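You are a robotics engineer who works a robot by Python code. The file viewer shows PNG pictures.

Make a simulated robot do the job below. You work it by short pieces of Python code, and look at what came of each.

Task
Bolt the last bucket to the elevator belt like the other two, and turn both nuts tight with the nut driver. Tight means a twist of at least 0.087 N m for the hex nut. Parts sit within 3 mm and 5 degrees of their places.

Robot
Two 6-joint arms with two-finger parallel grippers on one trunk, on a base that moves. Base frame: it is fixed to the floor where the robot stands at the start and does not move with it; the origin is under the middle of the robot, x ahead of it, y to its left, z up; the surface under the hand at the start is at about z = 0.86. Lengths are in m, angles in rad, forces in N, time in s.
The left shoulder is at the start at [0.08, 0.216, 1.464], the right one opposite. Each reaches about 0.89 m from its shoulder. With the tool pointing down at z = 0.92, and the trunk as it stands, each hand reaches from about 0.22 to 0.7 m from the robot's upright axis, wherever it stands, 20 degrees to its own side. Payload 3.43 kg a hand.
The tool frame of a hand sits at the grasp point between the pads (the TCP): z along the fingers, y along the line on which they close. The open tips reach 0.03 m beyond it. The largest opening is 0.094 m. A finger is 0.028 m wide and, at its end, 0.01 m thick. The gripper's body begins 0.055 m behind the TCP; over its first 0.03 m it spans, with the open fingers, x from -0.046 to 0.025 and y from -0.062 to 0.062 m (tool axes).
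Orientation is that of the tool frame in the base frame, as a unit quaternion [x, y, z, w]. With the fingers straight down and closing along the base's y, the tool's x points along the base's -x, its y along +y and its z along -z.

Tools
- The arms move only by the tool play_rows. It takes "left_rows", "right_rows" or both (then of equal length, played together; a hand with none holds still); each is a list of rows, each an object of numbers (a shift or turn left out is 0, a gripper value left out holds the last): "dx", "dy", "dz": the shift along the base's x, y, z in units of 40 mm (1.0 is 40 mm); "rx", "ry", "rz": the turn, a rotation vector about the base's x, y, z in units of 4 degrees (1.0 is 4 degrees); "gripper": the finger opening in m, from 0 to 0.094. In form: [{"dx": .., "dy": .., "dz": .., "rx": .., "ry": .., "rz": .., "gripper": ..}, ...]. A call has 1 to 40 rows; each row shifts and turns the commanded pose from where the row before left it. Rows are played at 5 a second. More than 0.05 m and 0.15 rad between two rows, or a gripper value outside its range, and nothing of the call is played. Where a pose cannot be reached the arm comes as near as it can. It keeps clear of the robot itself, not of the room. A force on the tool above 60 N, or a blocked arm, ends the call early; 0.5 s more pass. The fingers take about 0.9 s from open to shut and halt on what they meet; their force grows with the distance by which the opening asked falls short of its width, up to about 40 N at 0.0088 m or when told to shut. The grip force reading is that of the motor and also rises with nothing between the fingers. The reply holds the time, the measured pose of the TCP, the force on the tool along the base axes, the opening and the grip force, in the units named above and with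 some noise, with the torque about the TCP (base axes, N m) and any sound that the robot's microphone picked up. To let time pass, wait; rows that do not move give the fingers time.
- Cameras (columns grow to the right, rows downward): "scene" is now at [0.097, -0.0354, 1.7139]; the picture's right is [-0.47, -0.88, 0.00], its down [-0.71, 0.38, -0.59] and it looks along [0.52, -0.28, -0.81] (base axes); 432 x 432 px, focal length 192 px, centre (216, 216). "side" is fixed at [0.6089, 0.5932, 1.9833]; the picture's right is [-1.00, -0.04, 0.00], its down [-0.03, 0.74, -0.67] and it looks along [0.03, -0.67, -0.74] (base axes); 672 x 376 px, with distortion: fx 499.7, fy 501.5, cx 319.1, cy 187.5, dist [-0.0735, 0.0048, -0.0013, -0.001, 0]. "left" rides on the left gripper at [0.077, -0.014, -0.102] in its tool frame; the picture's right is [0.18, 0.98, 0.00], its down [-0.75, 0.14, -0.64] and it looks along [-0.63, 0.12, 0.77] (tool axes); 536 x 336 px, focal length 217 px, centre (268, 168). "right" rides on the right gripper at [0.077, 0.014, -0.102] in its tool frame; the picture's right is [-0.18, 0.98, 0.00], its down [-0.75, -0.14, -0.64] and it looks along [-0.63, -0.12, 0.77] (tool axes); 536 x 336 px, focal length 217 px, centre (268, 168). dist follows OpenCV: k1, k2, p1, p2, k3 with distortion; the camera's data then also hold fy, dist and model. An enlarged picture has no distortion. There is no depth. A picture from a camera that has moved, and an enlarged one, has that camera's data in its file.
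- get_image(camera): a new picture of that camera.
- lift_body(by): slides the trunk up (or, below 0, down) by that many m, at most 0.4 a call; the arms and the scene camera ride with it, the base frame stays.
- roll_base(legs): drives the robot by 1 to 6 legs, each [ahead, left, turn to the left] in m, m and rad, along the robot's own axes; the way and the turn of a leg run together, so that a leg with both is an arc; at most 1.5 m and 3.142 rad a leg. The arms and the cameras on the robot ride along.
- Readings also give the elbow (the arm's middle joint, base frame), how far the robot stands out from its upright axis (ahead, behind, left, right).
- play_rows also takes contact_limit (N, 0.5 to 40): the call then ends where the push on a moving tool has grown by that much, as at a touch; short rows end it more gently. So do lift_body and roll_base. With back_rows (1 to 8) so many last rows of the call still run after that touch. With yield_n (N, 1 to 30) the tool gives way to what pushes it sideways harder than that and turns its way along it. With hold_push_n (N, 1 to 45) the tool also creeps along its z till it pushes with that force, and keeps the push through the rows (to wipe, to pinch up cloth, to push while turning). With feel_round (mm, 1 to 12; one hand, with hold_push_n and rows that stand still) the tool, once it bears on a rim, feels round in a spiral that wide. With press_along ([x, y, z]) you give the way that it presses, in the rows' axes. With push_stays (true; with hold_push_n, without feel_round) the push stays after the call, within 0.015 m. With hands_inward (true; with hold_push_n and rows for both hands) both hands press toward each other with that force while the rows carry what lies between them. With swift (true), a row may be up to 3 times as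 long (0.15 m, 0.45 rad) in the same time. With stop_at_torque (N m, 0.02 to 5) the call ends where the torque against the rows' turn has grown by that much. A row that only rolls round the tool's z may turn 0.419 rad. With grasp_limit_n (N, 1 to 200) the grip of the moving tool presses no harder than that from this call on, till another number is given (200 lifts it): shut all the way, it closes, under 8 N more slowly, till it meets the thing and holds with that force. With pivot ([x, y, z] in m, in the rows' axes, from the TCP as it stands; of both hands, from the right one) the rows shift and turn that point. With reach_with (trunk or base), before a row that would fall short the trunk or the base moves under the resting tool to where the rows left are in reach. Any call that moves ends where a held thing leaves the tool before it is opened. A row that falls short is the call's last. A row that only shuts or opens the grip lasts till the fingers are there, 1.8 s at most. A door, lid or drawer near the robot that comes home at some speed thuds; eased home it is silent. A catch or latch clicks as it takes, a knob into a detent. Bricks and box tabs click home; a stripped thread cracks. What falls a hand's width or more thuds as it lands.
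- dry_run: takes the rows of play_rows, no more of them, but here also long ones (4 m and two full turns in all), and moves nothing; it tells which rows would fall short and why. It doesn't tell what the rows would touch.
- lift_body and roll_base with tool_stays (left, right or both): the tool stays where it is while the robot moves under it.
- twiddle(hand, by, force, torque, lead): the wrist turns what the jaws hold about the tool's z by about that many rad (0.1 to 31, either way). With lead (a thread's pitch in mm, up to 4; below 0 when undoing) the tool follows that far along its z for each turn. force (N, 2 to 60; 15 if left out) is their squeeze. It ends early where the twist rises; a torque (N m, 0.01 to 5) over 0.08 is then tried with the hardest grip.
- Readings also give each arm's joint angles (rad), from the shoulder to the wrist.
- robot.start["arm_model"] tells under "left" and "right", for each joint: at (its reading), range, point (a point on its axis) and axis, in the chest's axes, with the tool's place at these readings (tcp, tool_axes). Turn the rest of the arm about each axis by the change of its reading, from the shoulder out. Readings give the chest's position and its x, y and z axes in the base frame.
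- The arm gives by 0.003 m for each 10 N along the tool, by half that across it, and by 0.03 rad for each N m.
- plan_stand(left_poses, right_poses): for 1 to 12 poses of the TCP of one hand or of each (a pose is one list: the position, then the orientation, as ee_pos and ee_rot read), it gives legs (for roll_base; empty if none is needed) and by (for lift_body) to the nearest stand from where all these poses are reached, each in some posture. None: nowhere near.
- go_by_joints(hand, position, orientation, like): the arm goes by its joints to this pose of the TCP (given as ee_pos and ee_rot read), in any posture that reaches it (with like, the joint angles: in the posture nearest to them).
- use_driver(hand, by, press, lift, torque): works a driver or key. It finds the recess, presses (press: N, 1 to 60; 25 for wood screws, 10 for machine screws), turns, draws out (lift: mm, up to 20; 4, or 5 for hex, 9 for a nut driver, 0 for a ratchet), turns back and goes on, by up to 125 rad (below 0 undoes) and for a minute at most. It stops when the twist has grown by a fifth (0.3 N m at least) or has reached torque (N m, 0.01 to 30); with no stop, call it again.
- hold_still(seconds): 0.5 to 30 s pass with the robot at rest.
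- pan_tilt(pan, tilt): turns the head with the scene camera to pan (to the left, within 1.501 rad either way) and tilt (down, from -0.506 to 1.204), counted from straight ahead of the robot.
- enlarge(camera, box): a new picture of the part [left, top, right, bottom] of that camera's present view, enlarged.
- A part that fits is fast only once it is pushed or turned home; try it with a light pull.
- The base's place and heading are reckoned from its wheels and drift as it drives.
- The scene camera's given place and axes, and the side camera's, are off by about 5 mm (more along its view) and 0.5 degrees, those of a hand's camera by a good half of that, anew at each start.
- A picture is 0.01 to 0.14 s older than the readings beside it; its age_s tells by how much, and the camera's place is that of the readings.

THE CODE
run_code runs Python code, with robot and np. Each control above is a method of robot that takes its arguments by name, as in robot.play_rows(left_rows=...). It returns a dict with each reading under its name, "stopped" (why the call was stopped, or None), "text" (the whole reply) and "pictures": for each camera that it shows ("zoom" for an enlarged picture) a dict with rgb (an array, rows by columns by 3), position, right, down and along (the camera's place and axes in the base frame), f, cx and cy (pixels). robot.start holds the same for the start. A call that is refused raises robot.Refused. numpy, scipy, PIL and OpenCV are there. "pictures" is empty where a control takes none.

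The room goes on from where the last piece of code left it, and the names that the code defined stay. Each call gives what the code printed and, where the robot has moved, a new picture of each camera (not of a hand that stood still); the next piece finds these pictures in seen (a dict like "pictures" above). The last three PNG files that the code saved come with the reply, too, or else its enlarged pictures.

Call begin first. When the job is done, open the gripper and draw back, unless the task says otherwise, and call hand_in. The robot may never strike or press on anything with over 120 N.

Request:
begin()

```text
The code runs in /workdir/runs/start0.
time: 0.0
left_ee_pos: [0.4998, -0.0007, 0.9991]
left_ee_rot: [0.0, 1.0, 0.0, 0.001]
left_wrist_force: [-0.6, -0.3, -0.5]
left_wrist_torque: [-0.01, 0.01, 0.02]
left_opening: 0.094
left_gripper_force: 0.1
left_joint angles: [-0.475, 0.354, 0.0, 1.55, 0.0, -1.902, 0.475]
left_elbow: [0.2234, 0.1423, 1.137]
right_ee_pos: [0.339, -0.4293, 0.9985]
right_ee_rot: [0.0, 1.0, -0.002, 0.001]
right_wrist_force: [0.1, -0.4, -0.8]
right_wrist_torque: [0.01, -0.01, 0.01]
right_opening: 0.0937
right_gripper_force: 0.0
right_joint angles: [0.689, -0.016, 0.0, 2.03, 0.0, -2.011, -0.689]
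right_elbow: [0.1037, -0.2323, 1.0997]
trunk travel left (down, up): [-0.795, 0.045]
robot x, y, heading: [-0.0007, -0.0014, -0.0]
stands out: [0.552, 0.332, 0.31, 0.491]
chest position: [0.0009, 0.0003, 1.4633]
chest axes: [[1.0, 0.0, -0.0002], [0.0, 1.0, 0.0001], [0.0002, -0.0001, 1.0]]
head pan, tilt: [-0.487, 0.939]
at 0 s; pictures: scene, right, left, side
```

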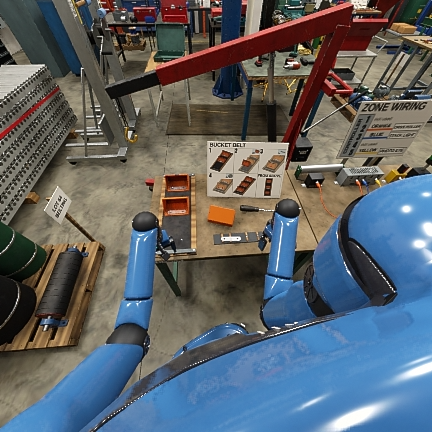

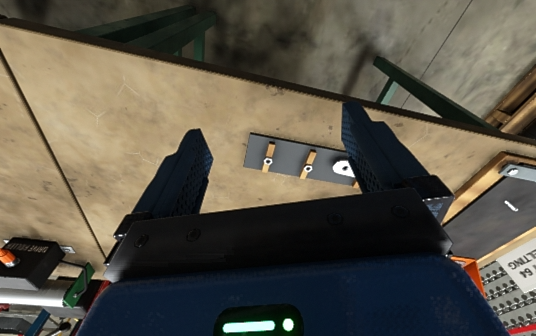

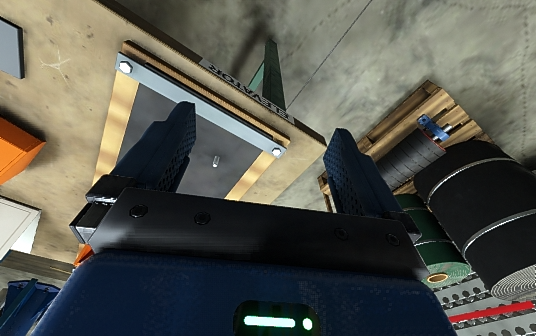

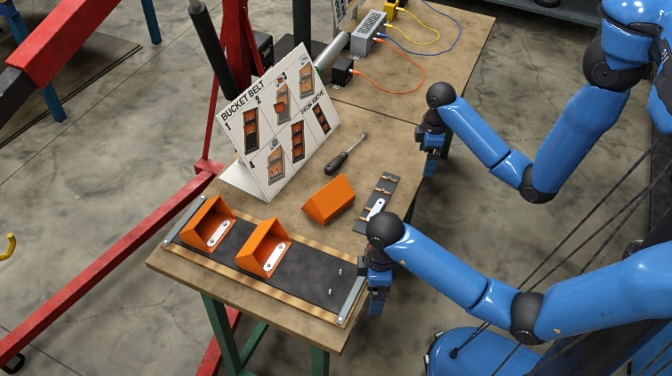

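```python
from PIL import Image
import json
def save(p,name):
    Image.fromarray(np.asarray(p['rgb']).astype(np.uint8)).save(name)
def zoom(cam,box,name=None):
    r=robot.enlarge(camera=cam,box=box)
    p=r['pictures']['zoom']
    if name: save(p,name)
    return p
z1=zoom('scene',[200,135,295,205],'z1.png')
z2=zoom('side',[150,170,390,345],'z2.png')
z3=zoom('side',[290,120,420,245],'z3.png')
print({k:v for k,v in z1.items() if k!='rgb'}, z1['rgb'].shape)
print(robot.start.keys())
print(robot.start['arm_model'])
```

```text
{'position': array([ 0.097 , -0.0354,  1.7139]), 'right': array([-0.4678, -0.8838,  0.    ]), 'down': array([-0.7129,  0.3774, -0.591 ]), 'along': array([ 0.5223, -0.2765, -0.8067]), 'f': 874.9, 'cx': 72.8, 'cy': 425.2, 'age_s': 0.025} (432, 432, 3)
dict_keys(['stopped', 'text', 'time', 'left_ee_pos', 'left_ee_rot', 'left_wrist_force', 'left_wrist_torque', 'left_opening', 'left_gripper_force', 'left_joint angles', 'left_elbow', 'right_ee_pos', 'right_ee_rot', 'right_wrist_force', 'right_wrist_torque', 'right_opening', 'right_gripper_force', 'right_joint angles', 'right_elbow', 'trunk travel left (down, up)', 'robot x, y, heading', 'stands out', 'chest position', 'chest axes', 'head pan, tilt', 'pictures', 'arm_model'])
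{'left': {'at': [-0.47508, 0.35378, 0.0, 1.54898, 0.0, -1.90276, 0.47508], 'range': [[-1.8675, 1.8675], [-1.15192, 2.16421], [0.0, 0.0], [0.03491, 2.56563], [-2.86234, 2.86234], [-2.00713, 2.00713], [-3.00197, 3.00197]], 'point': [[0.0797, 0.2158, 0.1021], [0.0797, 0.2158, 0.0002], [0.1132, 0.1985, -0.1018], [0.2223, 0.1424, -0.3269], [0.3185, 0.0929, -0.3288], [0.5, -0.0004, -0.2583], [0.5, -0.0004, -0.3283]], 'axis': [[-0.0002, 0.0001, 1.0], [-0.4574, -0.8892, 0.0], [0.0, 0.0, 0.0], [-0.4574, -0.8892, 0.0], [-0.8406, 0.4324, -0.3262], [-0.4574, -0.8892, -0.0001], [-0.0002, 0.0001, 1.0]], 'slides': [False, False, False, False, False, False, False], 'tcp': [0.5, -0.0005, -0.4633], 'tool_axes': [[-1.0, 0.0, -0.0002], [0.0, 1.0, -0.0001], [0.0002, -0.0001, -1.0]]}, 'right': {'at': [0.68923, -0.01588, 0.0, 2.03052, 0.0, -2.0101, -0.68923], 'range': [[-1.8675, 1.8675], [-1.15192, 2.16421], [0.0, 0.0], [0.03491, 2.56563], [-2.86234, 2.86234], [-2.00713, 2.00713], [-3.00197, 3.00197]], 'point': [[0.0797, -0.2155, 0.1021], [0.0797, -0.2155, 0.0002], [0.0784, -0.2144, -0.1085], [0.1039, -0.2354, -0.3627], [0.187, -0.3039, -0.3525], [0.3375, -0.4279, -0.2598], [0.3377, -0.4281, -0.3298]], 'axis': [[0.0002, -0.0001, -1.0], [-0.6359, -0.7718, -0.0001], [0.0, 0.0, 0.0], [-0.6359, -0.7718, -0.0001], [0.6969, -0.5743, 0.4295], [-0.6359, -0.7717, 0.0], [0.0036, -0.003, -1.0]], 'slides': [False, False, False, False, False, False, False], 'tcp': [0.3382, -0.4285, -0.4648], 'tool_axes': [[-1.0, 0.0001, -0.0036], [0.0001, 1.0, -0.003], [0.0036, -0.003, -1.0]]}}
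at 0 s; pictures: z1.png, z2.png, z3.png
```

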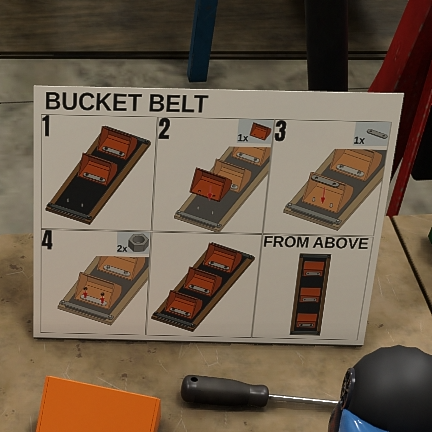

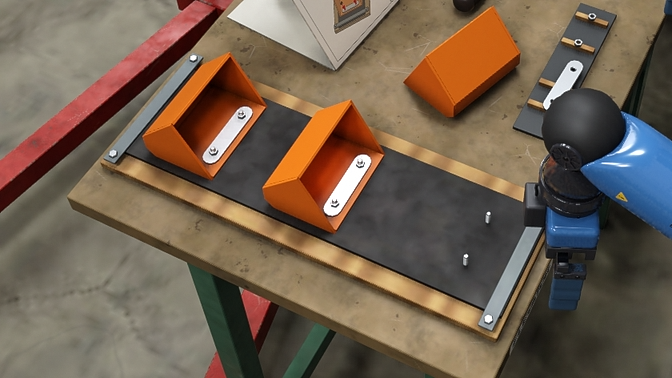

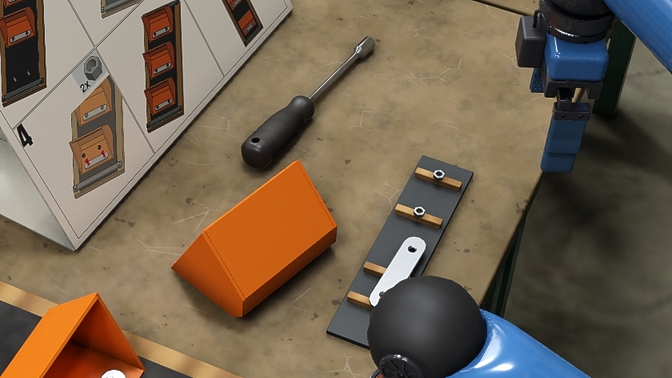

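```python
z1=zoom('scene',[205,160,250,200],'z1.png')
z2=zoom('scene',[150,165,225,260],'z2.png')
z3=zoom('scene',[200,195,275,255],'z3.png')
```

```text
at 0 s; pictures: z1.png, z2.png, z3.png
```

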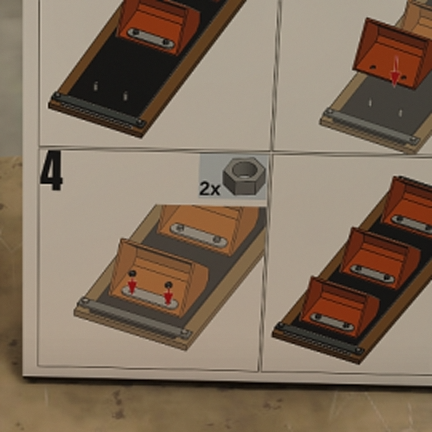

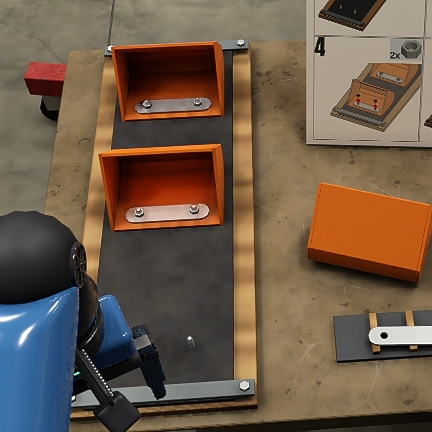

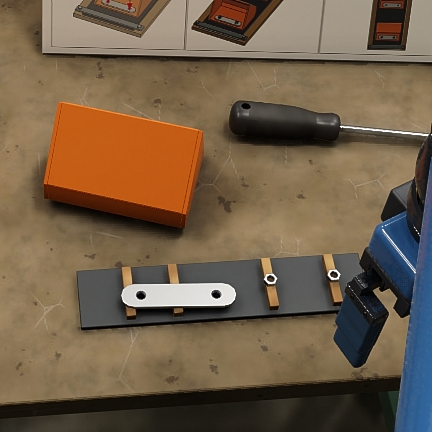

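```python
import cv2
from scipy.spatial.transform import Rotation as Rot
np.set_printoptions(precision=4,suppress=True,linewidth=150)
def ray(p,u,v):
    if p.get('dist') is not None:
        K=np.array([[p['f'],0,p['cx']],[0,p.get('fy',p['f']),p['cy']],[0,0,1.]])
        x,y=cv2.undistortPoints(np.array([[[u,v]]],float),K,np.array(p['dist'],float))[0,0]
    else:
        x=(u-p['cx'])/p['f']; y=(v-p['cy'])/p.get('fy',p['f'])
    d=np.array(p['along'])+x*np.array(p['right'])+y*np.array(p['down'])
    return np.array(p['position'],float),d/np.linalg.norm(d)
def onz(p,u,v,z):
    o,d=ray(p,u,v); return o+d*(z-o[2])/d[2]
def tri(*obs):
    A=np.zeros((3,3));b=np.zeros(3);rs=[]
    for p,u,v in obs:
        o,d=ray(p,u,v);M=np.eye(3)-np.outer(d,d);A+=M;b+=M@o;rs.append((o,M))
    X=np.linalg.solve(A,b)
    return X,[round(float(np.linalg.norm(M@(X-o)))*1000,1) for o,M in rs]
def proj(p,X):
    X=np.asarray(X,float)-np.array(p['position'])
    z=X@np.array(p['along']);x=X@np.array(p['right'])/z;y=X@np.array(p['down'])/z
    if p.get('dist') is not None:
        k1,k2,p1,p2,k3=p['dist'];r2=x*x+y*y;k=1+k1*r2+k2*r2*r2+k3*r2**3
        x,y=x*k+2*p1*x*y+p2*(r2+2*x*x),y*k+p1*(r2+2*y*y)+2*p2*x*y
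    return np.stack([p['cx']+p['f']*x,p['cy']+p.get('fy',p['f'])*y],-1)
sA=zoom('scene',[150,165,225,260]); sB=zoom('scene',[200,195,275,255])
dA=zoom('side',[150,170,390,345]); dB=zoom('side',[290,120,420,245])
print('stud R',tri((sA,190,340),(dA,488,214)))
print('bar bolt R',tri((sA,244,385),(dA,537,228)))
print('b2 nutL',tri((sA,139,211),(dA,335,202)))
print('b2 nutR',tri((sA,194,208),(dA,361,162)))
print('b1 nutL',tri((sA,146,103),(dA,214,151)))
print('b1 nutR',tri((sA,197,101),(dA,241,115)))
print('nut1',tri((sB,270,279),(dB,419,211)))
print('nut2',tri((sB,334,274),(dB,439,174)))
print('strip hole',tri((sB,216,294),(dB,412,249)))
print('bucket c',tri((sB,60,102),(dB,204,232)),tri((sB,204,131),(dB,299,160)))
print('bucket c',tri((sB,44,184),(dB,245,297)),tri((sB,186,214),(dB,336,224)))
print('driver hole',tri((sB,245,105),(dB,256,141)))
print({k:v for k,v in robot.start['pictures']['side'].items() if k!='rgb'})
```

```text
stud R (array([ 0.5816, -0.1035,  0.89  ]), [0.0, 0.0])
bar bolt R (array([ 0.5252, -0.1315,  0.8338]), [11.0, 11.0])
b2 nutL (array([ 0.7678, -0.1134,  0.8931]), [2.2, 2.2])
b2 nutR (array([ 0.7415, -0.1727,  0.8935]), [1.9, 1.9])
b1 nutL (array([ 0.9271, -0.1812,  0.8968]), [3.1, 3.1])
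b1 nutR (array([ 0.9038, -0.2421,  0.8927]), [3.0, 3.0])
nut1 (array([ 0.459 , -0.4028,  0.8702]), [1.3, 1.3])
nut2 (array([ 0.4367, -0.455 ,  0.8696]), [2.0, 2.0])
strip hole (array([ 0.468 , -0.3529,  0.8708]), [1.3, 1.3])
bucket c (array([ 0.6661, -0.3031,  0.9463]), [2.6, 2.6]) (array([ 0.5805, -0.4017,  0.9417]), [2.9, 2.9])
bucket c (array([ 0.6263, -0.2662,  0.8969]), [0.5, 0.5]) (array([ 0.542 , -0.3653,  0.8896]), [1.0, 1.0])
driver hole (array([ 0.6228, -0.4783,  0.8878]), [3.2, 3.2])
{'position': array([0.6089, 0.5932, 1.9833]), 'right': array([-0.9992, -0.0392,  0.    ]), 'down': array([-0.0292,  0.7441, -0.6674]), 'along': array([ 0.0262, -0.6669, -0.7447]), 'f': 499.7, 'cx': 319.1, 'cy': 187.5, 'fy': 501.5, 'dist': array([-0.0735,  0.0048, -0.0013, -0.001 ,  0.    ]), 'model': 'radial', 'age_s': 0.027}
at 0 s; pictures: 009_zoom.png, 010_zoom.png, 011_zoom.png
```

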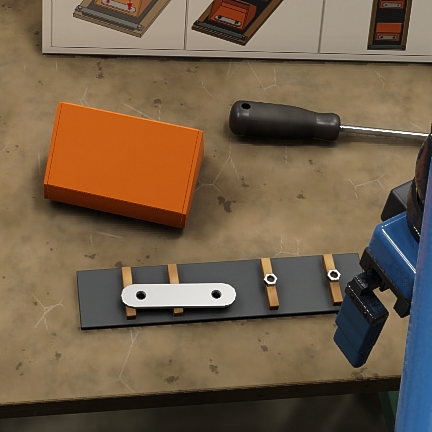

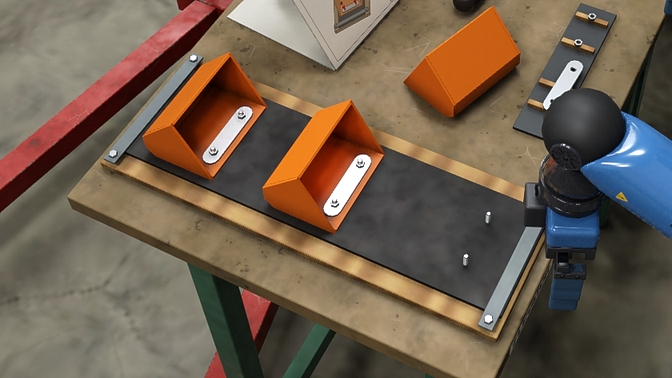

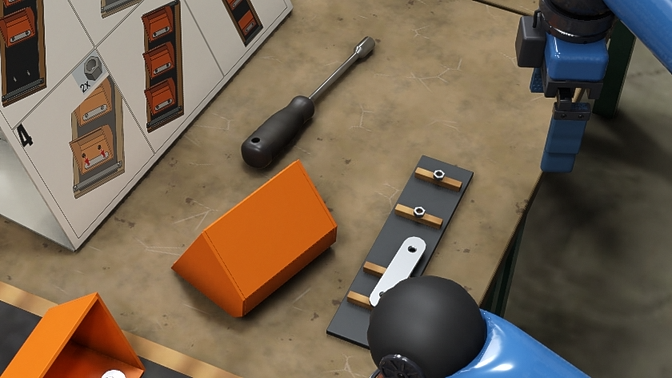

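```python
S={'r':robot.start}
def upd(r):
    if 'left_ee_pos' in r: S['r']=r
    return r
def pose(h):
    r=S['r']; return np.array(r[h+'_ee_pos'],float),Rot.from_quat(r[h+'_ee_rot']).as_matrix()
def Rz(a): return Rot.from_euler('z',a,degrees=True).as_matrix()
def Rv(axis,a): 
    axis=np.array(axis,float);return Rot.from_rotvec(axis/np.linalg.norm(axis)*np.radians(a)).as_matrix()
R0=np.array([[-1,0,0],[0,1,0],[0,0,-1.]])
def Rdown(yaw,tilt=0,roll=0):
    # yaw: heading of the tool's -x (the way the camera looks); tilt>0: fingers lean forward
    return Rz(yaw)@Rv([0,1,0],-tilt)@Rv([1,0,0],roll)@R0
def mkrows(p0,Ra,p1,Rb,step=0.03,ast=0.12,g=None,n=None,rv=None):
    d=np.array(p1,float)-p0
    if rv is None: rv=Rot.from_matrix(Rb@Ra.T).as_rotvec()
    if n is None: n=max(1,int(np.ceil(np.linalg.norm(d)/step)),int(np.ceil(np.linalg.norm(rv)/ast)))
    rows=[]
    for i in range(n):
        a=d/n/0.04;b=np.degrees(rv/n)/4
        row=dict(dx=float(a[0]),dy=float(a[1]),dz=float(a[2]),rx=float(b[0]),ry=float(b[1]),rz=float(b[2]))
        if g is not None: row['gripper']=float(g)
        rows.append(row)
    return rows
def show(h,r=None):
    r=r or S['r']
    p,R=pose(h)
    print(h,'t',r['time'],'p',p,'z',R[:,2],'yaw %.1f'%np.degrees(np.arctan2(-R[0,1],R[1,1])),'F',r[h+'_wrist_force'],'T',r[h+'_wrist_torque'],'open',r[h+'_opening'],'gf',r[h+'_gripper_force'],'stop',r['stopped'])
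    print('   q',r[h+'_joint angles'])
def move(h,p=None,R=None,g=None,step=0.03,ast=0.12,rv=None,quiet=False,**kw):
    p0,Ra=pose(h)
    if p is None:p=p0
    if R is None:R=Ra
    rows=mkrows(p0,Ra,p,R,step,ast,g,rv=rv)
    while rows:
        r=upd(robot.play_rows(**{h+'_rows':rows[:40]},**kw));rows=rows[40:]
        if r['stopped']:break
    if not quiet or r['stopped']: show(h)
    return r
def dry(h,wps):
    p0,Ra=pose(h);rows=[]
    for p,R in wps:
        rows+=mkrows(p0,Ra,p,R,0.1,0.3);p0,Ra=np.array(p,float),R
    r=robot.dry_run(**{h+'_rows':rows});print(r['text'])
    return r
def grip(h,g,**kw):
    r=upd(robot.play_rows(**{h+'_rows':[{'gripper':g}]},**kw));show(h);return r
def img(cam,name=None):
    r=upd(robot.get_image(camera=cam));p=r['pictures'][cam]
    if name: save(p,name)
    return p
dry('left',[([0.55,-0.05,1.03],Rdown(-23.3))])
r=move('left',[0.55,-0.05,1.03],Rdown(-23.3))
print(r['text'])
```

```text
every row is in reach
left t 1.4 p [ 0.553  -0.0491  1.0326] z [-0.0074  0.0036 -1.    ] yaw -23.3 F [-0.6, -0.8, -0.6] T [0.01, -0.03, -0.03] open 0.094 gf 0.1 stop None
   q [-0.513, 0.571, 0.0, 1.297, -0.002, -1.873, 0.106]
time: 1.4
left_ee_pos: [0.553, -0.0491, 1.0326]
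left_ee_rot: [0.202, 0.979, 0.001, -0.004]
left_wrist_force: [-0.6, -0.8, -0.6]
left_wrist_torque: [0.01, -0.03, -0.03]
left_opening: 0.094
left_gripper_force: 0.1
left_joint angles: [-0.513, 0.571, 0.0, 1.297, -0.002, -1.873, 0.106]
left_elbow: [0.2767, 0.0993, 1.1796]
right_ee_pos: [0.3393, -0.4295, 0.9981]
right_ee_rot: [0.0, 1.0, -0.002, 0.001]
right_wrist_force: [0.6, -0.2, -0.5]
right_wrist_torque: [-0.01, 0.0, 0.0]
right_opening: 0.0937
right_gripper_force: 0.0
right_joint angles: [0.689, -0.016, 0.0, 2.03, 0.0, -2.009, -0.689]
right_elbow: [0.105, -0.2382, 1.1014]
left joints allow a turn about the tool's z of: [2.967, -2.793]
trunk travel left (down, up): [-0.795, 0.045]
robot x, y, heading: [-0.0007, -0.0014, -0.0]
stands out: [0.604, 0.332, 0.311, 0.491]
chest position: [0.001, 0.0001, 1.4633]
chest axes: [[1.0, 0.0, -0.0003], [0.0, 1.0, 0.0002], [0.0003, -0.0002, 1.0]]
head pan, tilt: [-0.487, 0.939]
at 1 s; pictures: scene, left, side
```

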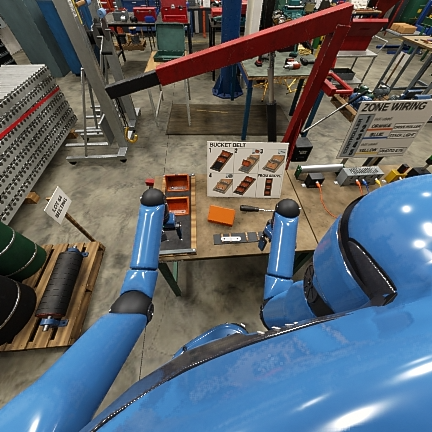

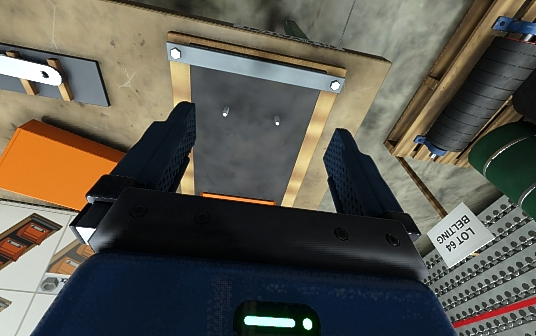

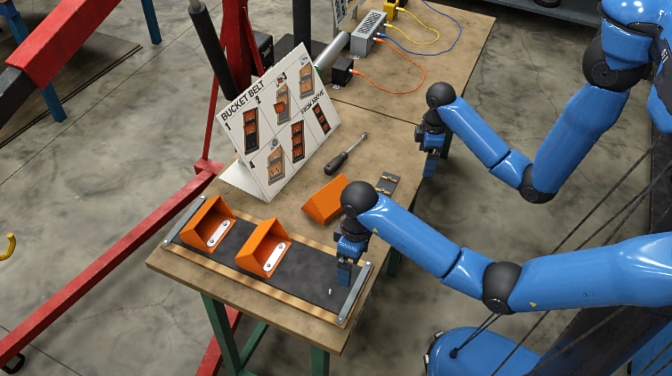

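```python
r=upd(robot.hold_still(seconds=1));show('left')
V={}
def zs(cam,box,key,name=None):
    r=robot.enlarge(camera=cam,box=[int(round(b)) for b in box]);upd(r)
    p=dict(r['pictures']['zoom'])
    if cam in('left','right'): p['pose']=pose(cam)
    V[key]=p
    if name: save(p,name)
    return p
p=zs('left',[160,35,355,157],'a1','z1.png')
print({k:v for k,v in p.items() if k!='rgb'})
print(list(r.keys()))
move('left',[0.66,-0.10,1.02],Rdown(-23.3,20))
r=upd(robot.hold_still(seconds=0.5));show('left')
p=zs('left',[150,70,370,208],'a2','z2.png')
```

```text
left t 2.4 p [ 0.5528 -0.0487  1.0325] z [-0.0055  0.0032 -1.    ] yaw -23.2 F [-0.3, 1.0, 0.7] T [0.0, 0.02, 0.0] open 0.094 gf 0.0 stop None
   q [-0.513, 0.569, 0.0, 1.297, -0.002, -1.873, 0.108]
{'position': array([ 0.475 , -0.0315,  1.1319]), 'right': array([0.2163, 0.9763, 0.0033]), 'down': array([ 0.7517, -0.1686,  0.6376]), 'along': array([ 0.6231, -0.1354, -0.7703]), 'f': 597.0, 'cx': 296.9, 'cy': 365.9, 'age_s': 0.014, 'pose': (array([ 0.5528, -0.0487,  1.0325]), array([[-0.9192,  0.3936, -0.0055],
       [ 0.3936,  0.9193,  0.0032],
       [ 0.0063,  0.0008, -1.    ]]))}
['stopped', 'text', 'time', 'left_ee_pos', 'left_ee_rot', 'left_wrist_force', 'left_mean force', 'left_wrist_torque', 'left_opening', 'left_gripper_force', 'left_joint angles', 'left_elbow', 'right_ee_pos', 'right_ee_rot', 'right_wrist_force', 'right_mean force', 'right_wrist_torque', 'right_opening', 'right_gripper_force', 'right_joint angles', 'right_elbow', 'trunk travel left (down, up)', 'robot x, y, heading', 'stands out', 'chest position', 'chest axes', 'head pan, tilt', 'pictures']
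left t 3.8 p [ 0.658  -0.1022  1.0187] z [ 0.3172 -0.1382 -0.9383] yaw -23.4 F [-0.3, 1.5, 0.1] T [0.01, 0.03, 0.04] open 0.094 gf 0.0 stop None
   q [-0.513, 0.733, 0.0, 0.932, -0.037, -1.314, 0.106]
left t 4.3 p [ 0.6582 -0.1023  1.0183] z [ 0.3176 -0.1363 -0.9384] yaw -23.4 F [0.4, -0.2, 0.1] T [-0.01, 0.0, -0.01] open 0.094 gf 0.1 stop None
   q [-0.513, 0.731, 0.0, 0.934, -0.037, -1.314, 0.106]
at 4 s; pictures: scene, left, side, z1.png, z2.png
```

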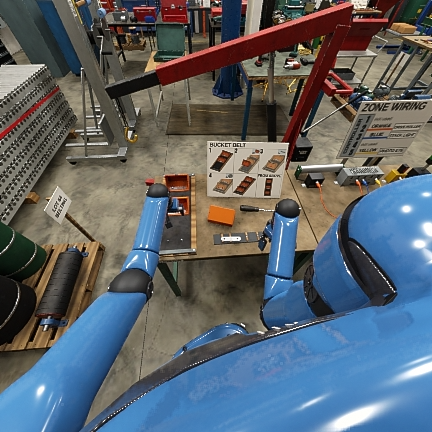

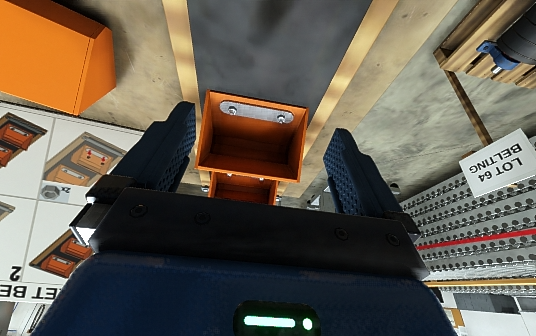

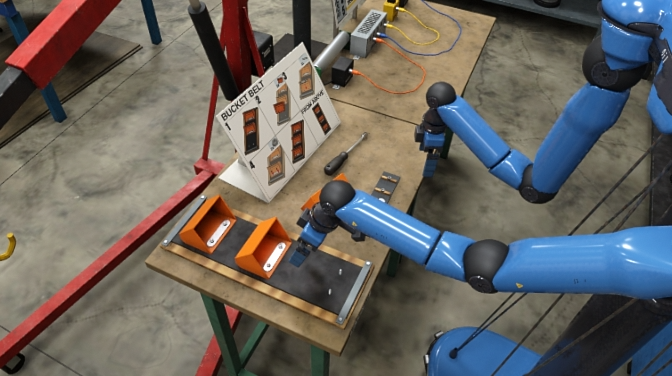

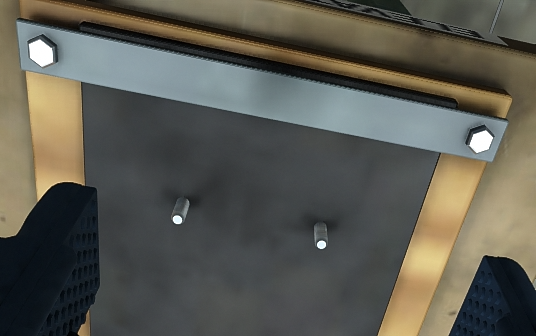

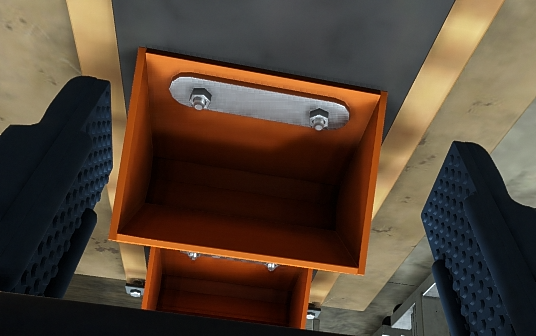

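```python
def camfor(h,p,R):
    s=-1 if h=='left' else 1
    base=V['a1']; Rb=base['pose'][1]
    ax=np.stack([Rb.T@base['right'],Rb.T@base['down'],Rb.T@base['along']])
    if h=='right': ax=ax*np.array([[-1,1,-1],[1,-1,1],[1,-1,1]])
    return dict(position=np.array(p)+R@np.array([0.077,0.014*s,-0.102]),right=R@ax[0],down=R@ax[1],along=R@ax[2],f=217.,cx=268.,cy=168.)
def zat(h,X,w,key,name=None):
    if h in('left','right'):
        c=camfor(h,*pose(h));W,H=536,336
    else:
        c=img(h);H,W=c['rgb'].shape[:2]
    u,v=proj(c,X);hh=w*H/W
    l=np.clip(u-w/2,0,W-w);t=np.clip(v-hh/2,0,H-hh)
    return zs(h,[l,t,l+w,t+hh],key,name)
B2=np.array([0.775,-0.152,0.91])
dry('left',[([0.73,-0.04,1.04],Rdown(-70,10)),([0.70,-0.13,1.04],Rdown(-23,-5))])
move('left',[0.73,-0.04,1.04],Rdown(-70,10));upd(robot.hold_still(seconds=0.5))
zat('left',B2,180,'a3','z1.png')
move('left',[0.73,-0.135,1.04],Rdown(-23,-3));upd(robot.hold_still(seconds=0.5))
zat('left',B2,200,'a4','z2.png');
```

```text
left hand would fall short: row 3, 4, 5, 6 (row 3: the arm is stretched; short by 0.028 m and 0.244 rad; no clear posture reaches the last pose from here; it does with the base 0.2 m ahead and 0.0 to the left; with reach_with the robot looks for a place from which the rows are in reach)
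left t 6.0 p [ 0.7086 -0.0589  1.0331] z [ 0.1373 -0.1815 -0.9737] yaw -56.1 F [-0.1, 0.3, 0.0] T [-0.03, -0.01, 0.0] open 0.094 gf 0.0 stop None
   q [-0.375, 1.129, 0.0, 0.213, 0.131, -1.148, -0.646]
left t 6.8 p [ 0.7084 -0.0596  1.0328] z [ 0.1364 -0.1798 -0.9742] yaw -55.6 F [-0.5, 0.1, 0.1] T [-0.02, 0.01, 0.01] open 0.094 gf 0.1 stop None
   q [-0.377, 1.133, 0.0, 0.206, 0.127, -1.148, -0.634]
at 7 s; pictures: scene, left, side, z1.png, z2.png
```

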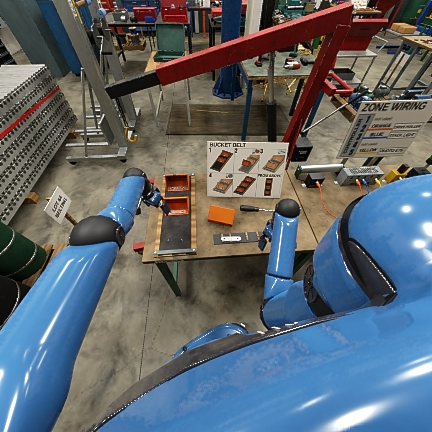

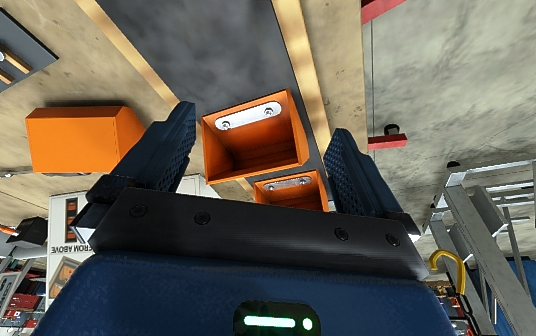

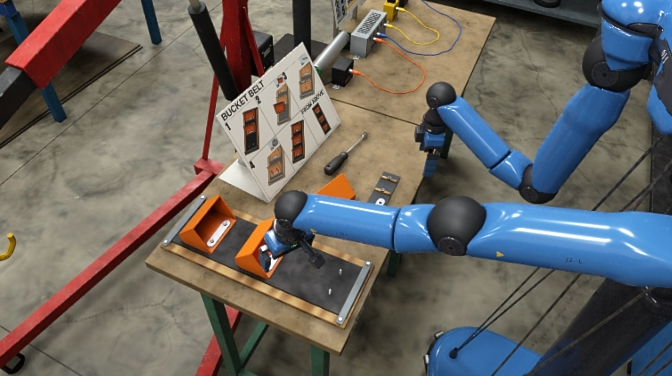

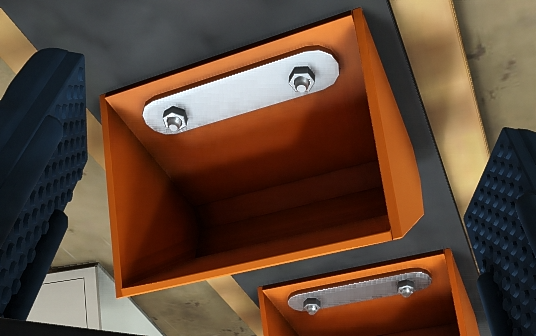

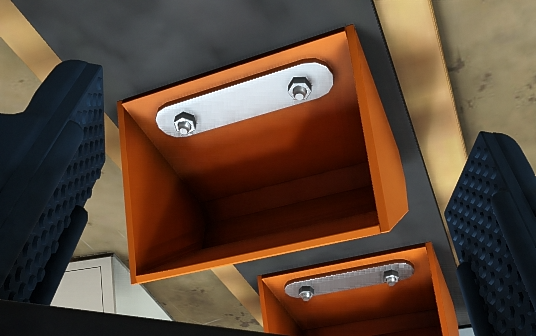

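```python
def move(h,p=None,R=None,g=None,step=0.03,ast=0.12,rv=None,quiet=False,check=True,**kw):
    p0,Ra=pose(h)
    if p is None:p=p0
    if R is None:R=Ra
    rows=mkrows(p0,Ra,p,R,step,ast,g,rv=rv)
    if check:
        t=robot.dry_run(**{h+'_rows':mkrows(p0,Ra,p,R,rv=rv,n=min(len(rows),40))})['text']
        if 'every row is in reach' not in t: raise RuntimeError(t)
    while rows:
        r=upd(robot.play_rows(**{h+'_rows':rows[:40]},**kw));rows=rows[40:]
        if r['stopped']:break
    if not quiet or r['stopped']: show(h)
    return r
move('left',[0.60,-0.07,1.04],Rdown(-23,0))
a2,a3=V['a2'],V['a3']
eb=np.array([np.cos(np.radians(-23.3)),np.sin(np.radians(-23.3)),0]);el=np.array([-eb[1],eb[0],0])
res={}
for n,o in dict(studR=((a2,198,106),(a3,173,126)),studL=((a2,319,127),(a3,301,89)),
   backR=((a2,138,48),(a3,100,97)),backL=((a2,387,92),(a3,362,9)),lipR=((a2,109,240),(a3,116,298)),lipL=((a2,364,275),(a3,403,238)),
   stripR=((a2,169,89),(a3,143,117)),stripL=((a2,350,117),(a3,339,66))).items():
    X,e=tri(*o);res[n]=X;print(n,X,e,'belt coords',X@eb,X@el)
for n,o in dict(lipL=((a2,364,275),(dA,298,178)),backL=((a2,387,92),(dA,331,232)),lipR=((a2,109,240),(dA,351,99)),fbL=((a3,424,214),(dA,262,186))).items():
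    X,e=tri(*o);print(n,X,e,'belt coords',X@eb,X@el)
```

```text
left t 9.1 p [ 0.5984 -0.0698  1.0414] z [-0.0012  0.0043 -1.    ] yaw -23.1 F [0.3, -0.3, 0.1] T [-0.01, 0.0, 0.0] open 0.094 gf 0.1 stop None
   q [-0.504, 0.742, 0.0, 1.023, -0.003, -1.766, 0.099]
studR [ 0.7357 -0.1775  0.8934] [0.1, 0.1] belt coords 0.7458562213748184 0.127997045247131
studL [ 0.7609 -0.1188  0.8945] [0.4, 0.4] belt coords 0.7458414728765667 0.1918850665152138
backR [ 0.7075 -0.2009  0.8776] [0.0, 0.0] belt coords 0.729218408244028 0.09536307035899116
backL [ 0.7598 -0.0825  0.8763] [0.2, 0.2] belt coords 0.7304246824452459 0.22475320141447028
lipR [ 0.7459 -0.2164  0.9651] [0.1, 0.1] belt coords 0.7706996050432519 0.09626160730732866
lipL [ 0.7992 -0.0998  0.9639] [0.3, 0.3] belt coords 0.7735490552024628 0.22442840554625917
stripR [ 0.726  -0.1898  0.8874] [1.4, 1.4] belt coords 0.7418103241749061 0.11284958234836603
stripL [ 0.7692 -0.104   0.8832] [1.3, 1.3] belt coords 0.7475821427707406 0.2087123219185128
lipL [ 0.803  -0.0993  0.9611] [1.0, 1.0] belt coords 0.7768471940980983 0.2264119556398325
backL [ 0.7697 -0.0837  0.8672] [1.3, 1.3] belt coords 0.7400870269895904 0.22756142859372358
lipR [ 0.7529 -0.2198  0.9597] [1.9, 1.9] belt coords 0.7784070000035099 0.09591906299638481
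fbL [ 0.8561 -0.1258  0.9021] [0.9, 0.9] belt coords 0.836024130134078 0.2231307622140287
at 9 s; pictures: scene, left, side
```

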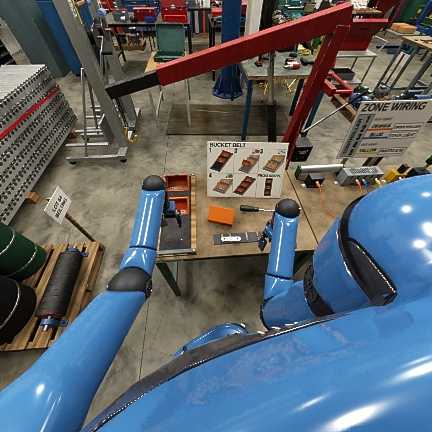

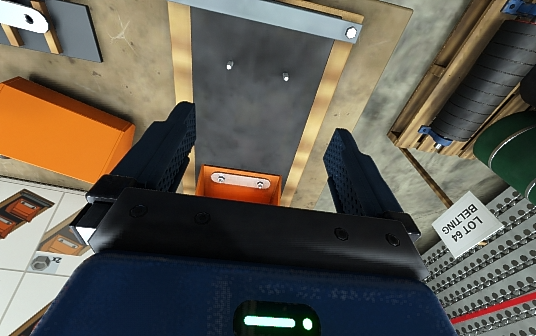

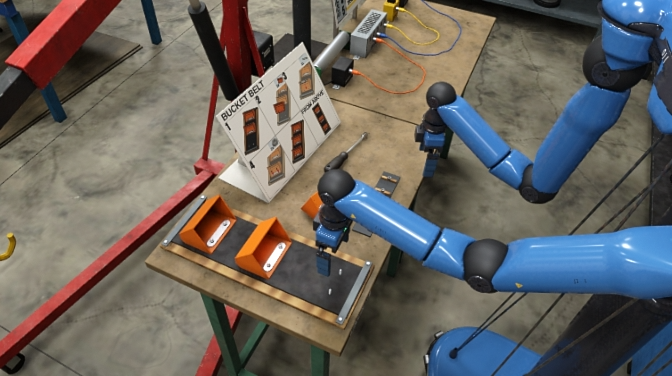

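```python
ps=[];qs=[];cs=[];al=[]
for i in range(8):
    r=upd(robot.get_image(camera='left'));p=r['pictures']['left']
    ps.append(r['left_ee_pos']);qs.append(r['left_ee_rot']);cs.append(p['position']);al.append(np.r_[p['along'],p['right']])
print(np.array(ps));print(np.array(qs));print(np.array(cs));print(np.array(al));print(r['time'],p['f'],p['cx'],p['cy'])
c=camfor('left',*pose('left'));print(c)
a1=V['a1']
SR,e=tri((a1,177,219),(p,228,67));SL,e2=tri((a1,321,245),(p,285,79));print(SR,e,SL,e2)
zat('left',SR,90,'t','z1.png');zat('left',SL,45,'t','z2.png');
```

```text
Traceback (most recent call last):
  File "code8", line 5, in <module>
    ps.append(r['left_ee_pos']);qs.append(r['left_ee_rot']);cs.append(p['position']);al.append(np.r_[p['along'],p['right']])
              ~^^^^^^^^^^^^^^^
KeyError: 'left_ee_pos'
at 9 s; pictures: none, as the robot has not moved
```

```python
print(r.keys())
cs=[];al=[]
for i in range(6):
    r=upd(robot.get_image(camera='left'));p=r['pictures']['left']
    cs.append(p['position']);al.append(np.r_[p['along'],p['right']])
print(np.array(cs));print(np.array(al));print(p['f'],p['cx'],p['cy'])
c=camfor('left',*pose('left'));print(c)
for i in range(4):
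    r=upd(robot.hold_still(seconds=0.5));print(r['left_ee_pos'],r['left_ee_rot'])
a1=V['a1']
SR,e=tri((a1,177,219),(p,228,67));SL,e2=tri((a1,321,245),(p,285,79));print(SR,e,SL,e2)
zat('left',SR,90,'t','z1.png');zat('left',SL,45,'t','z2.png');
```

```text
dict_keys(['stopped', 'text', 'taken', 'pictures'])
[[ 0.5199 -0.053   1.1422]
 [ 0.5199 -0.053   1.1422]
 [ 0.5199 -0.053   1.1422]
 [ 0.5199 -0.053   1.1422]
 [ 0.5199 -0.053   1.1422]
 [ 0.5199 -0.053   1.1422]]
[[ 0.6273 -0.1363 -0.7667  0.2174  0.9761  0.0043]
 [ 0.6273 -0.1363 -0.7667  0.2174  0.9761  0.0043]
 [ 0.6273 -0.1363 -0.7667  0.2174  0.9761  0.0043]
 [ 0.6273 -0.1363 -0.7667  0.2174  0.9761  0.0043]
 [ 0.6273 -0.1363 -0.7667  0.2174  0.9761  0.0043]
 [ 0.6273 -0.1363 -0.7667  0.2174  0.9761  0.0043]]
217.2 268.0 168.0
{'position': array([ 0.5222, -0.0529,  1.1436]), 'right': array([0.2144, 0.9767, 0.0054]), 'down': array([ 0.7493, -0.1679,  0.6406]), 'along': array([ 0.6267, -0.1333, -0.7678]), 'f': 217.0, 'cx': 268.0, 'cy': 168.0}
[0.5986, -0.0703, 1.0412] [0.2, 0.98, 0.002, -0.001]
[0.5988, -0.0702, 1.0412] [0.2, 0.98, 0.002, -0.001]
[0.5988, -0.0702, 1.0412] [0.2, 0.98, 0.002, 0.0]
[0.5988, -0.0702, 1.0412] [0.2, 0.98, 0.002, -0.001]
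[ 0.5765 -0.1075  0.8922] [1.2, 1.2] [ 0.603  -0.0494  0.8909] [1.4, 1.4]
at 11 s; pictures: scene, side, z1.png, z2.png
```

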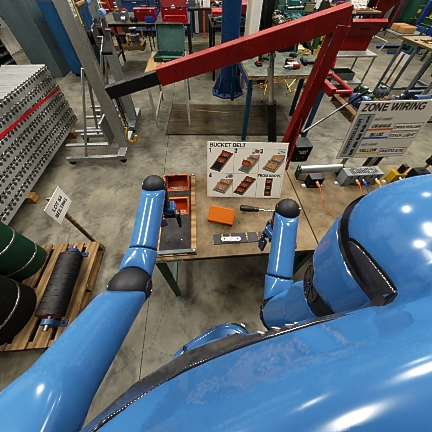

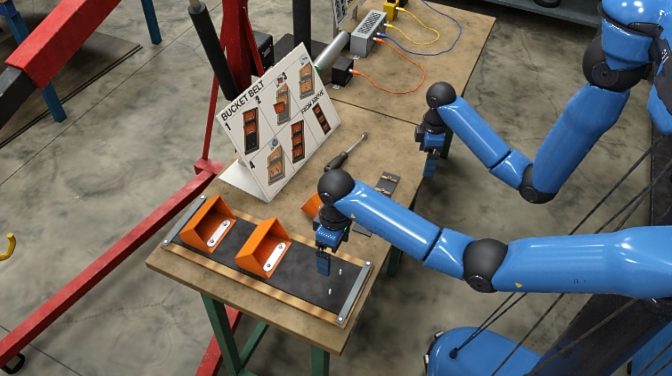

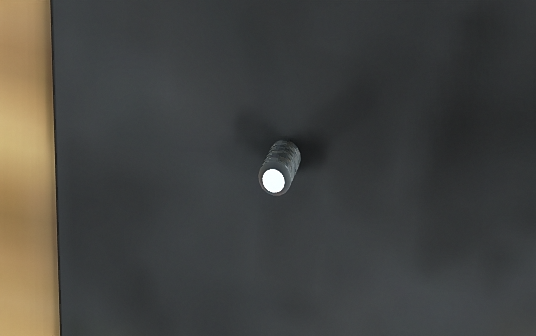

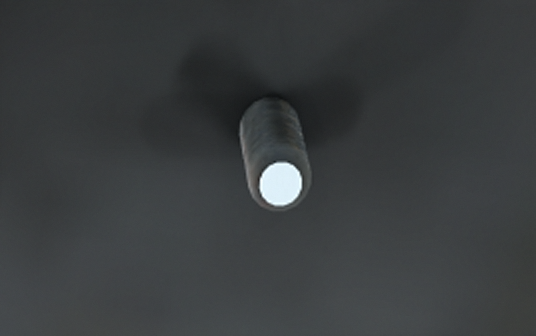

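```python
from scipy import ndimage as ndi
def blob(p,X,rad=0.002,thr=None,maxd=150):
    g=p['rgb'].astype(float).mean(2)
    uv=proj(p,X);dist=np.linalg.norm(np.array(X)-p['position']);rp=rad/dist*p['f']
    gs=ndi.gaussian_filter(g,1.0)
    yy,xx=np.mgrid[:g.shape[0],:g.shape[1]]
    near=(xx-uv[0])**2+(yy-uv[1])**2<(3.0*rp)**2
    hi=gs[near].max();lo=np.median(gs[near]);t=thr or (lo+0.6*(hi-lo))
    lab,n=ndi.label(gs>t);best=None
    for i in range(1,n+1):
        m=lab==i;a=m.sum()
        if a<0.3*np.pi*rp*rp or a>2.2*np.pi*rp*rp: continue
        c=np.array([xx[m].mean(),yy[m].mean()])+0.5
        d=np.linalg.norm(c-uv)
        if d<maxd and(best is None or d<best[0]):best=(d,c,a/(np.pi*rp*rp))
    return best
CAL={'left':[],'right':[]};MNT={'left':[],'right':[]}
thumbs=[]
def calshot(h,feats):
    r=upd(robot.hold_still(seconds=1.0))
    for k,X in feats.items():
        p=zat(h,X,70,'t');b=blob(p,X)
        if k==list(feats)[0]:
            P,R=p['pose'];MNT[h].append(np.r_[R.T@(p['position']-P),R.T@p['right'],R.T@p['down'],R.T@p['along']])
        if b is None: print(k,'none');continue
        CAL[h].append((k,{kk:v for kk,v in p.items() if kk!='rgb'},b[1]))
        im=np.ascontiguousarray(p['rgb']).astype(np.uint8).copy();cv2.circle(im,tuple(int(x) for x in b[1]),3,(255,0,0),-1)
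        x,y=[int(c) for c in b[1]];im=np.pad(im,((60,60),(60,60),(0,0)));thumbs.append(im[y:y+120,x:x+120])
def sheet(name,cols=8):
    t=thumbs+[np.zeros_like(thumbs[0])]*(-len(thumbs)%cols)
    Image.fromarray(np.vstack([np.hstack(t[i:i+cols]) for i in range(0,len(t),cols)])).save(name)
SM=(SR+SL)/2
feats={'SR':SR,'SL':SL}
for yaw,tilt,roll,loc in [(-23,0,0,(0.0,0,0.075)),(-23,25,0,(0.02,0,0.09)),(-23,-8,0,(0.02,0,0.13)),(-65,0,15,(0.02,0,0.09)),(-110,0,0,(0.015,0,0.09)),(-160,0,0,(0.015,0,0.09)),(-90,15,0,(0.02,0,0.10)),(-20,0,20,(0.02,0,0.1)),(20,10,-15,(0.02,0,0.09)),(70,0,0,(0.015,0,0.09)),(115,0,0,(0.015,0,0.09)),(40,0,0,(0.03,0.02,0.12))]:
    R=Rdown(yaw,tilt,roll);P=SM-R@np.array(loc)
    try: move('left',P,R,quiet=True)
    except RuntimeError as e: print(yaw,tilt,roll,'skip',str(e)[:100]);continue
    calshot('left',feats)
sheet('z1.png');show('left')
```

```text
-23 -8 0 skip left hand would fall short: row 5 (row 5: the arm is stretched; short by 0.005 m and 0.035 rad; the 
-20 0 20 skip left hand would fall short: row 12 (row 12: the arm is stretched; short by 0.003 m and 0.07 rad; the
left t 41.6 p [ 0.6259 -0.0746  1.0115] z [-0.0021  0.0056 -1.    ] yaw 40.1 F [0.0, -1.0, -0.3] T [0.0, -0.02, 0.02] open 0.094 gf 0.0 stop None
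   q [-0.49, 0.876, 0.0, 0.672, -0.003, -1.555, 1.19]
at 42 s; pictures: scene, left, side, z1.png
```

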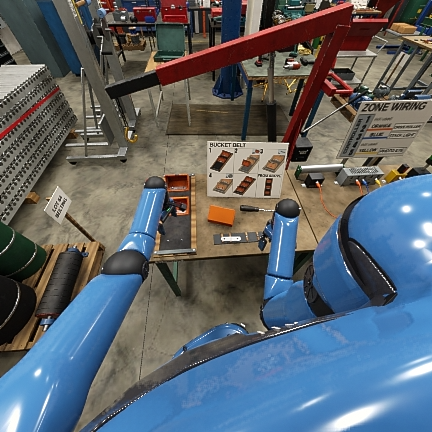

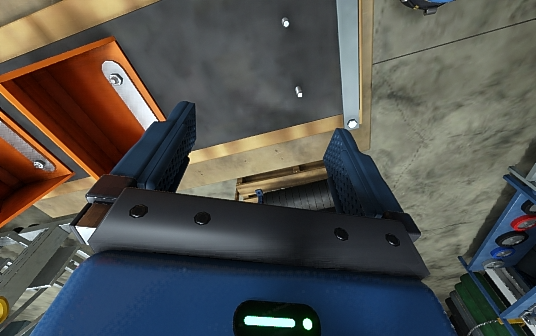

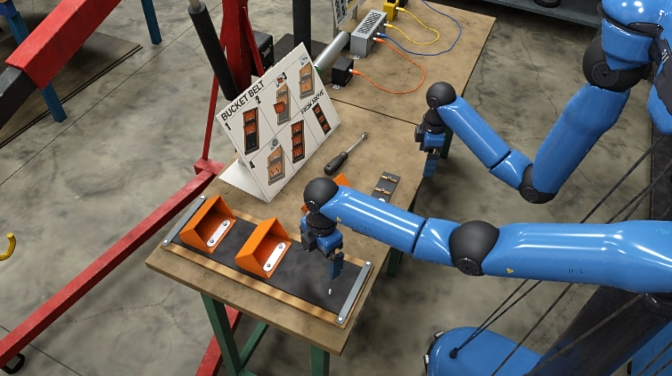

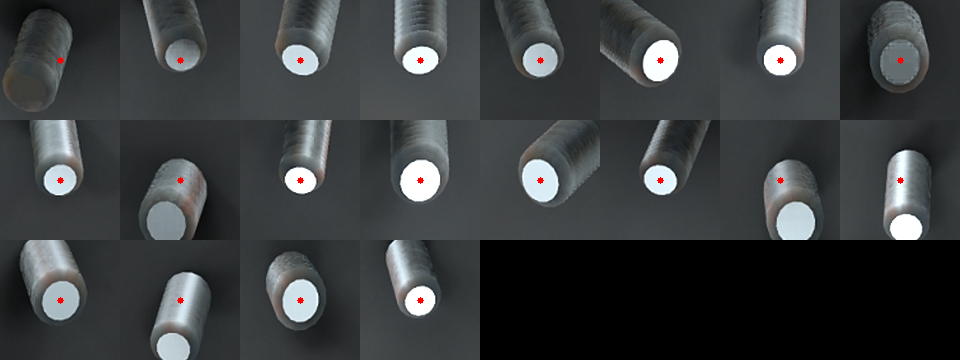

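```python
from scipy.optimize import least_squares
fix={0:(30,85),1:(62.5,55),9:(46,101),14:(76,102.5),15:(66.5,109),17:(53.5,107.5)}
for i,(x,y) in fix.items():
    k,p,uv=CAL['left'][i];CAL['left'][i]=(k,p,np.floor(uv)+np.array([x,y])-60+0.5)
DEL={'left':np.zeros(6),'right':np.zeros(6)}
def corr(p,d):
    A=np.stack([p['right'],p['down'],p['along']],1).astype(float)
    A2=A@Rot.from_rotvec(d[3:6]).as_matrix()
    q=dict(p);q['position']=np.array(p['position'])+A@d[:3];q['right'],q['down'],q['along']=A2.T
    return q
def solvecal(h,X0,fixX=False):
    keys=list(X0)
    def res(x):
        out=[]
        for k,p,uv in CAL[h]:
            X=X0[k] if fixX else x[6+3*keys.index(k):9+3*keys.index(k)];q=corr(p,x[:6])
            out+=list((proj(q,X)-uv)/q['f']*np.linalg.norm(X-q['position'])*1000)
        return np.r_[out,x[:3]/0.004*0.1,x[3:6]/0.008*0.1]
    x0=np.r_[np.zeros(6),np.concatenate([X0[k] for k in keys])]
    s=least_squares(res,x0,loss='soft_l1',f_scale=0.3,x_scale=0.001)
    print('delta',s.x[:3]*1000,np.degrees(s.x[3:6]));print('res mm',np.round(s.fun[:-6].reshape(-1,2),2).tolist())
    if not fixX:
        cov=np.linalg.inv(s.jac.T@s.jac)*np.mean(s.fun[:-6]**2);print('sd',np.sqrt(np.diag(cov))*1000)
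    return s.x[:6],{k:s.x[6+3*i:9+3*i] for i,k in enumerate(keys)}
d,X=solvecal('left',feats);print(X,np.linalg.norm(X['SR']-X['SL']))
DEL['left']=d;FL=X
M=np.array(MNT['left']);print(M.mean(0),M.std(0))
```

```text
delta [ 4.9823  0.7106 -3.4221] [-0.0423 -0.559  -0.782 ]
res mm [[0.27, 0.38], [0.36, -0.21], [0.0, 0.01], [-0.04, 0.24], [-0.35, -0.23], [0.11, -0.3], [-0.25, 0.16], [-0.3, 0.16], [1.95, -0.07], [2.25, -0.1], [-0.66, -0.09], [-0.97, 0.02], [0.25, 0.56], [0.19, 0.62], [-1.48, -1.44], [-1.38, -1.42], [0.33, 0.06], [-0.07, -0.05], [0.11, 0.16], [0.07, -0.03]]
sd [ 5.9511  3.7871  5.785  21.5263 32.5284 18.3975  0.9277  0.866   1.289   1.0811  0.9453  1.3779]
{'SR': array([ 0.5762, -0.1064,  0.8931]), 'SL': array([ 0.6017, -0.0469,  0.8928])} 0.06478157124463749
[ 0.0775 -0.0148 -0.1013  0.1844  0.9829  0.0005 -0.7537  0.1417 -0.6417 -0.6308  0.1179  0.7669] [0.0009 0.0013 0.0007 0.0008 0.0002 0.0012 0.0009 0.0008 0.0011 0.0011 0.0013 0.001 ]
at 42 s; pictures: none, as the robot has not moved
```

```python
print(M[:,:3]*1000)
for k,p,uv in CAL['left'][::2]: print(p['position'],p['pose'][0],p['age_s'],p['f'],p['cx'],p['cy'])
Mm=M.mean(0)
def frompose(p,Mm):
    P,R=p['pose'];q=dict(p);A=Mm[3:].reshape(3,3).T;U,_,Vt=np.linalg.svd(A);A=U@Vt
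    q['position']=P+R@Mm[:3];q['right'],q['down'],q['along']=(R@A).T
    return q
bak=CAL['left']
CAL['left']=[(k,frompose(p,Mm),uv) for k,p,uv in bak]
d2,X2=solvecal('left',feats);print(X2)
CAL['left']=bak
```

```text
[[  77.8663  -16.5352 -101.7033]
 [  78.6363  -14.5643 -101.3777]
 [  76.0136  -15.4966  -99.7681]
 [  76.4899  -16.2189 -100.7224]
 [  76.4875  -16.4402 -101.6857]
 [  77.6386  -14.3929 -102.3402]
 [  78.683   -14.5325 -101.8525]
 [  77.9293  -11.9858 -101.6235]
 [  76.579   -13.5553 -100.3732]
 [  78.2874  -14.3447 -101.5439]]
[ 0.5102 -0.0614  1.0678] [ 0.5884 -0.0763  0.9661] 0.033 1658.5 581.1 687.3
[ 0.4613 -0.04    1.0413] [ 0.5717 -0.0715  0.9822] 0.038 1658.5 520.0 931.6
[ 0.5083 -0.0535  1.0715] [ 0.5778 -0.1056  0.9797] 0.045 1658.5 489.5 710.2
[ 0.5968 -0.0158  1.0812] [ 0.586  -0.0934  0.9806] 0.034 1658.5 336.7 572.7
[ 0.6413 -0.0415  1.0826] [ 0.5751 -0.0834  0.981 ] 0.042 1663.0 99.5 608.3
[0.5752 0.0291 1.0722] [ 0.5896 -0.0718  0.9927] 0.034 1658.5 390.2 694.9
[ 0.4919 -0.0743  1.0659] [ 0.5861 -0.0538  0.9794] 0.028 1658.5 428.4 1145.5
[ 0.5799 -0.1431  1.0848] [ 0.5954 -0.0655  0.9834] 0.018 1658.5 161.1 1130.2
[ 0.6272 -0.1291  1.0822] [ 0.5831 -0.0654  0.9816] 0.025 1658.5 -6.9 969.8
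[ 0.5755 -0.1366  1.1128] [ 0.6259 -0.0746  1.0115] 0.034 1658.5 122.9 1282.9
delta [ 4.7286  3.5873 -4.0501] [ 0.5023 -0.9673  0.5465]
res mm [[-0.3, 0.28], [-0.12, -0.2], [0.96, -0.25], [0.69, -0.12], [0.31, -0.13], [-0.01, 0.43], [-0.53, 0.19], [-0.75, 0.39], [-0.04, -0.36], [-0.04, -0.37], [0.03, 0.27], [0.25, 0.04], [-0.03, 0.11], [-0.08, 0.29], [0.83, -0.36], [0.6, -0.17], [-0.24, 0.07], [-0.24, 0.12], [-0.07, -0.1], [-0.04, -0.05]]
sd [ 2.663   1.9593  2.6118 10.8016 14.7579  8.0829  0.4306  0.3967  0.6558  0.5029  0.4351  0.628 ]
{'SR': array([ 0.5764, -0.1055,  0.8938]), 'SL': array([ 0.6034, -0.0465,  0.894 ])}
at 42 s; pictures: none, as the robot has not moved
```

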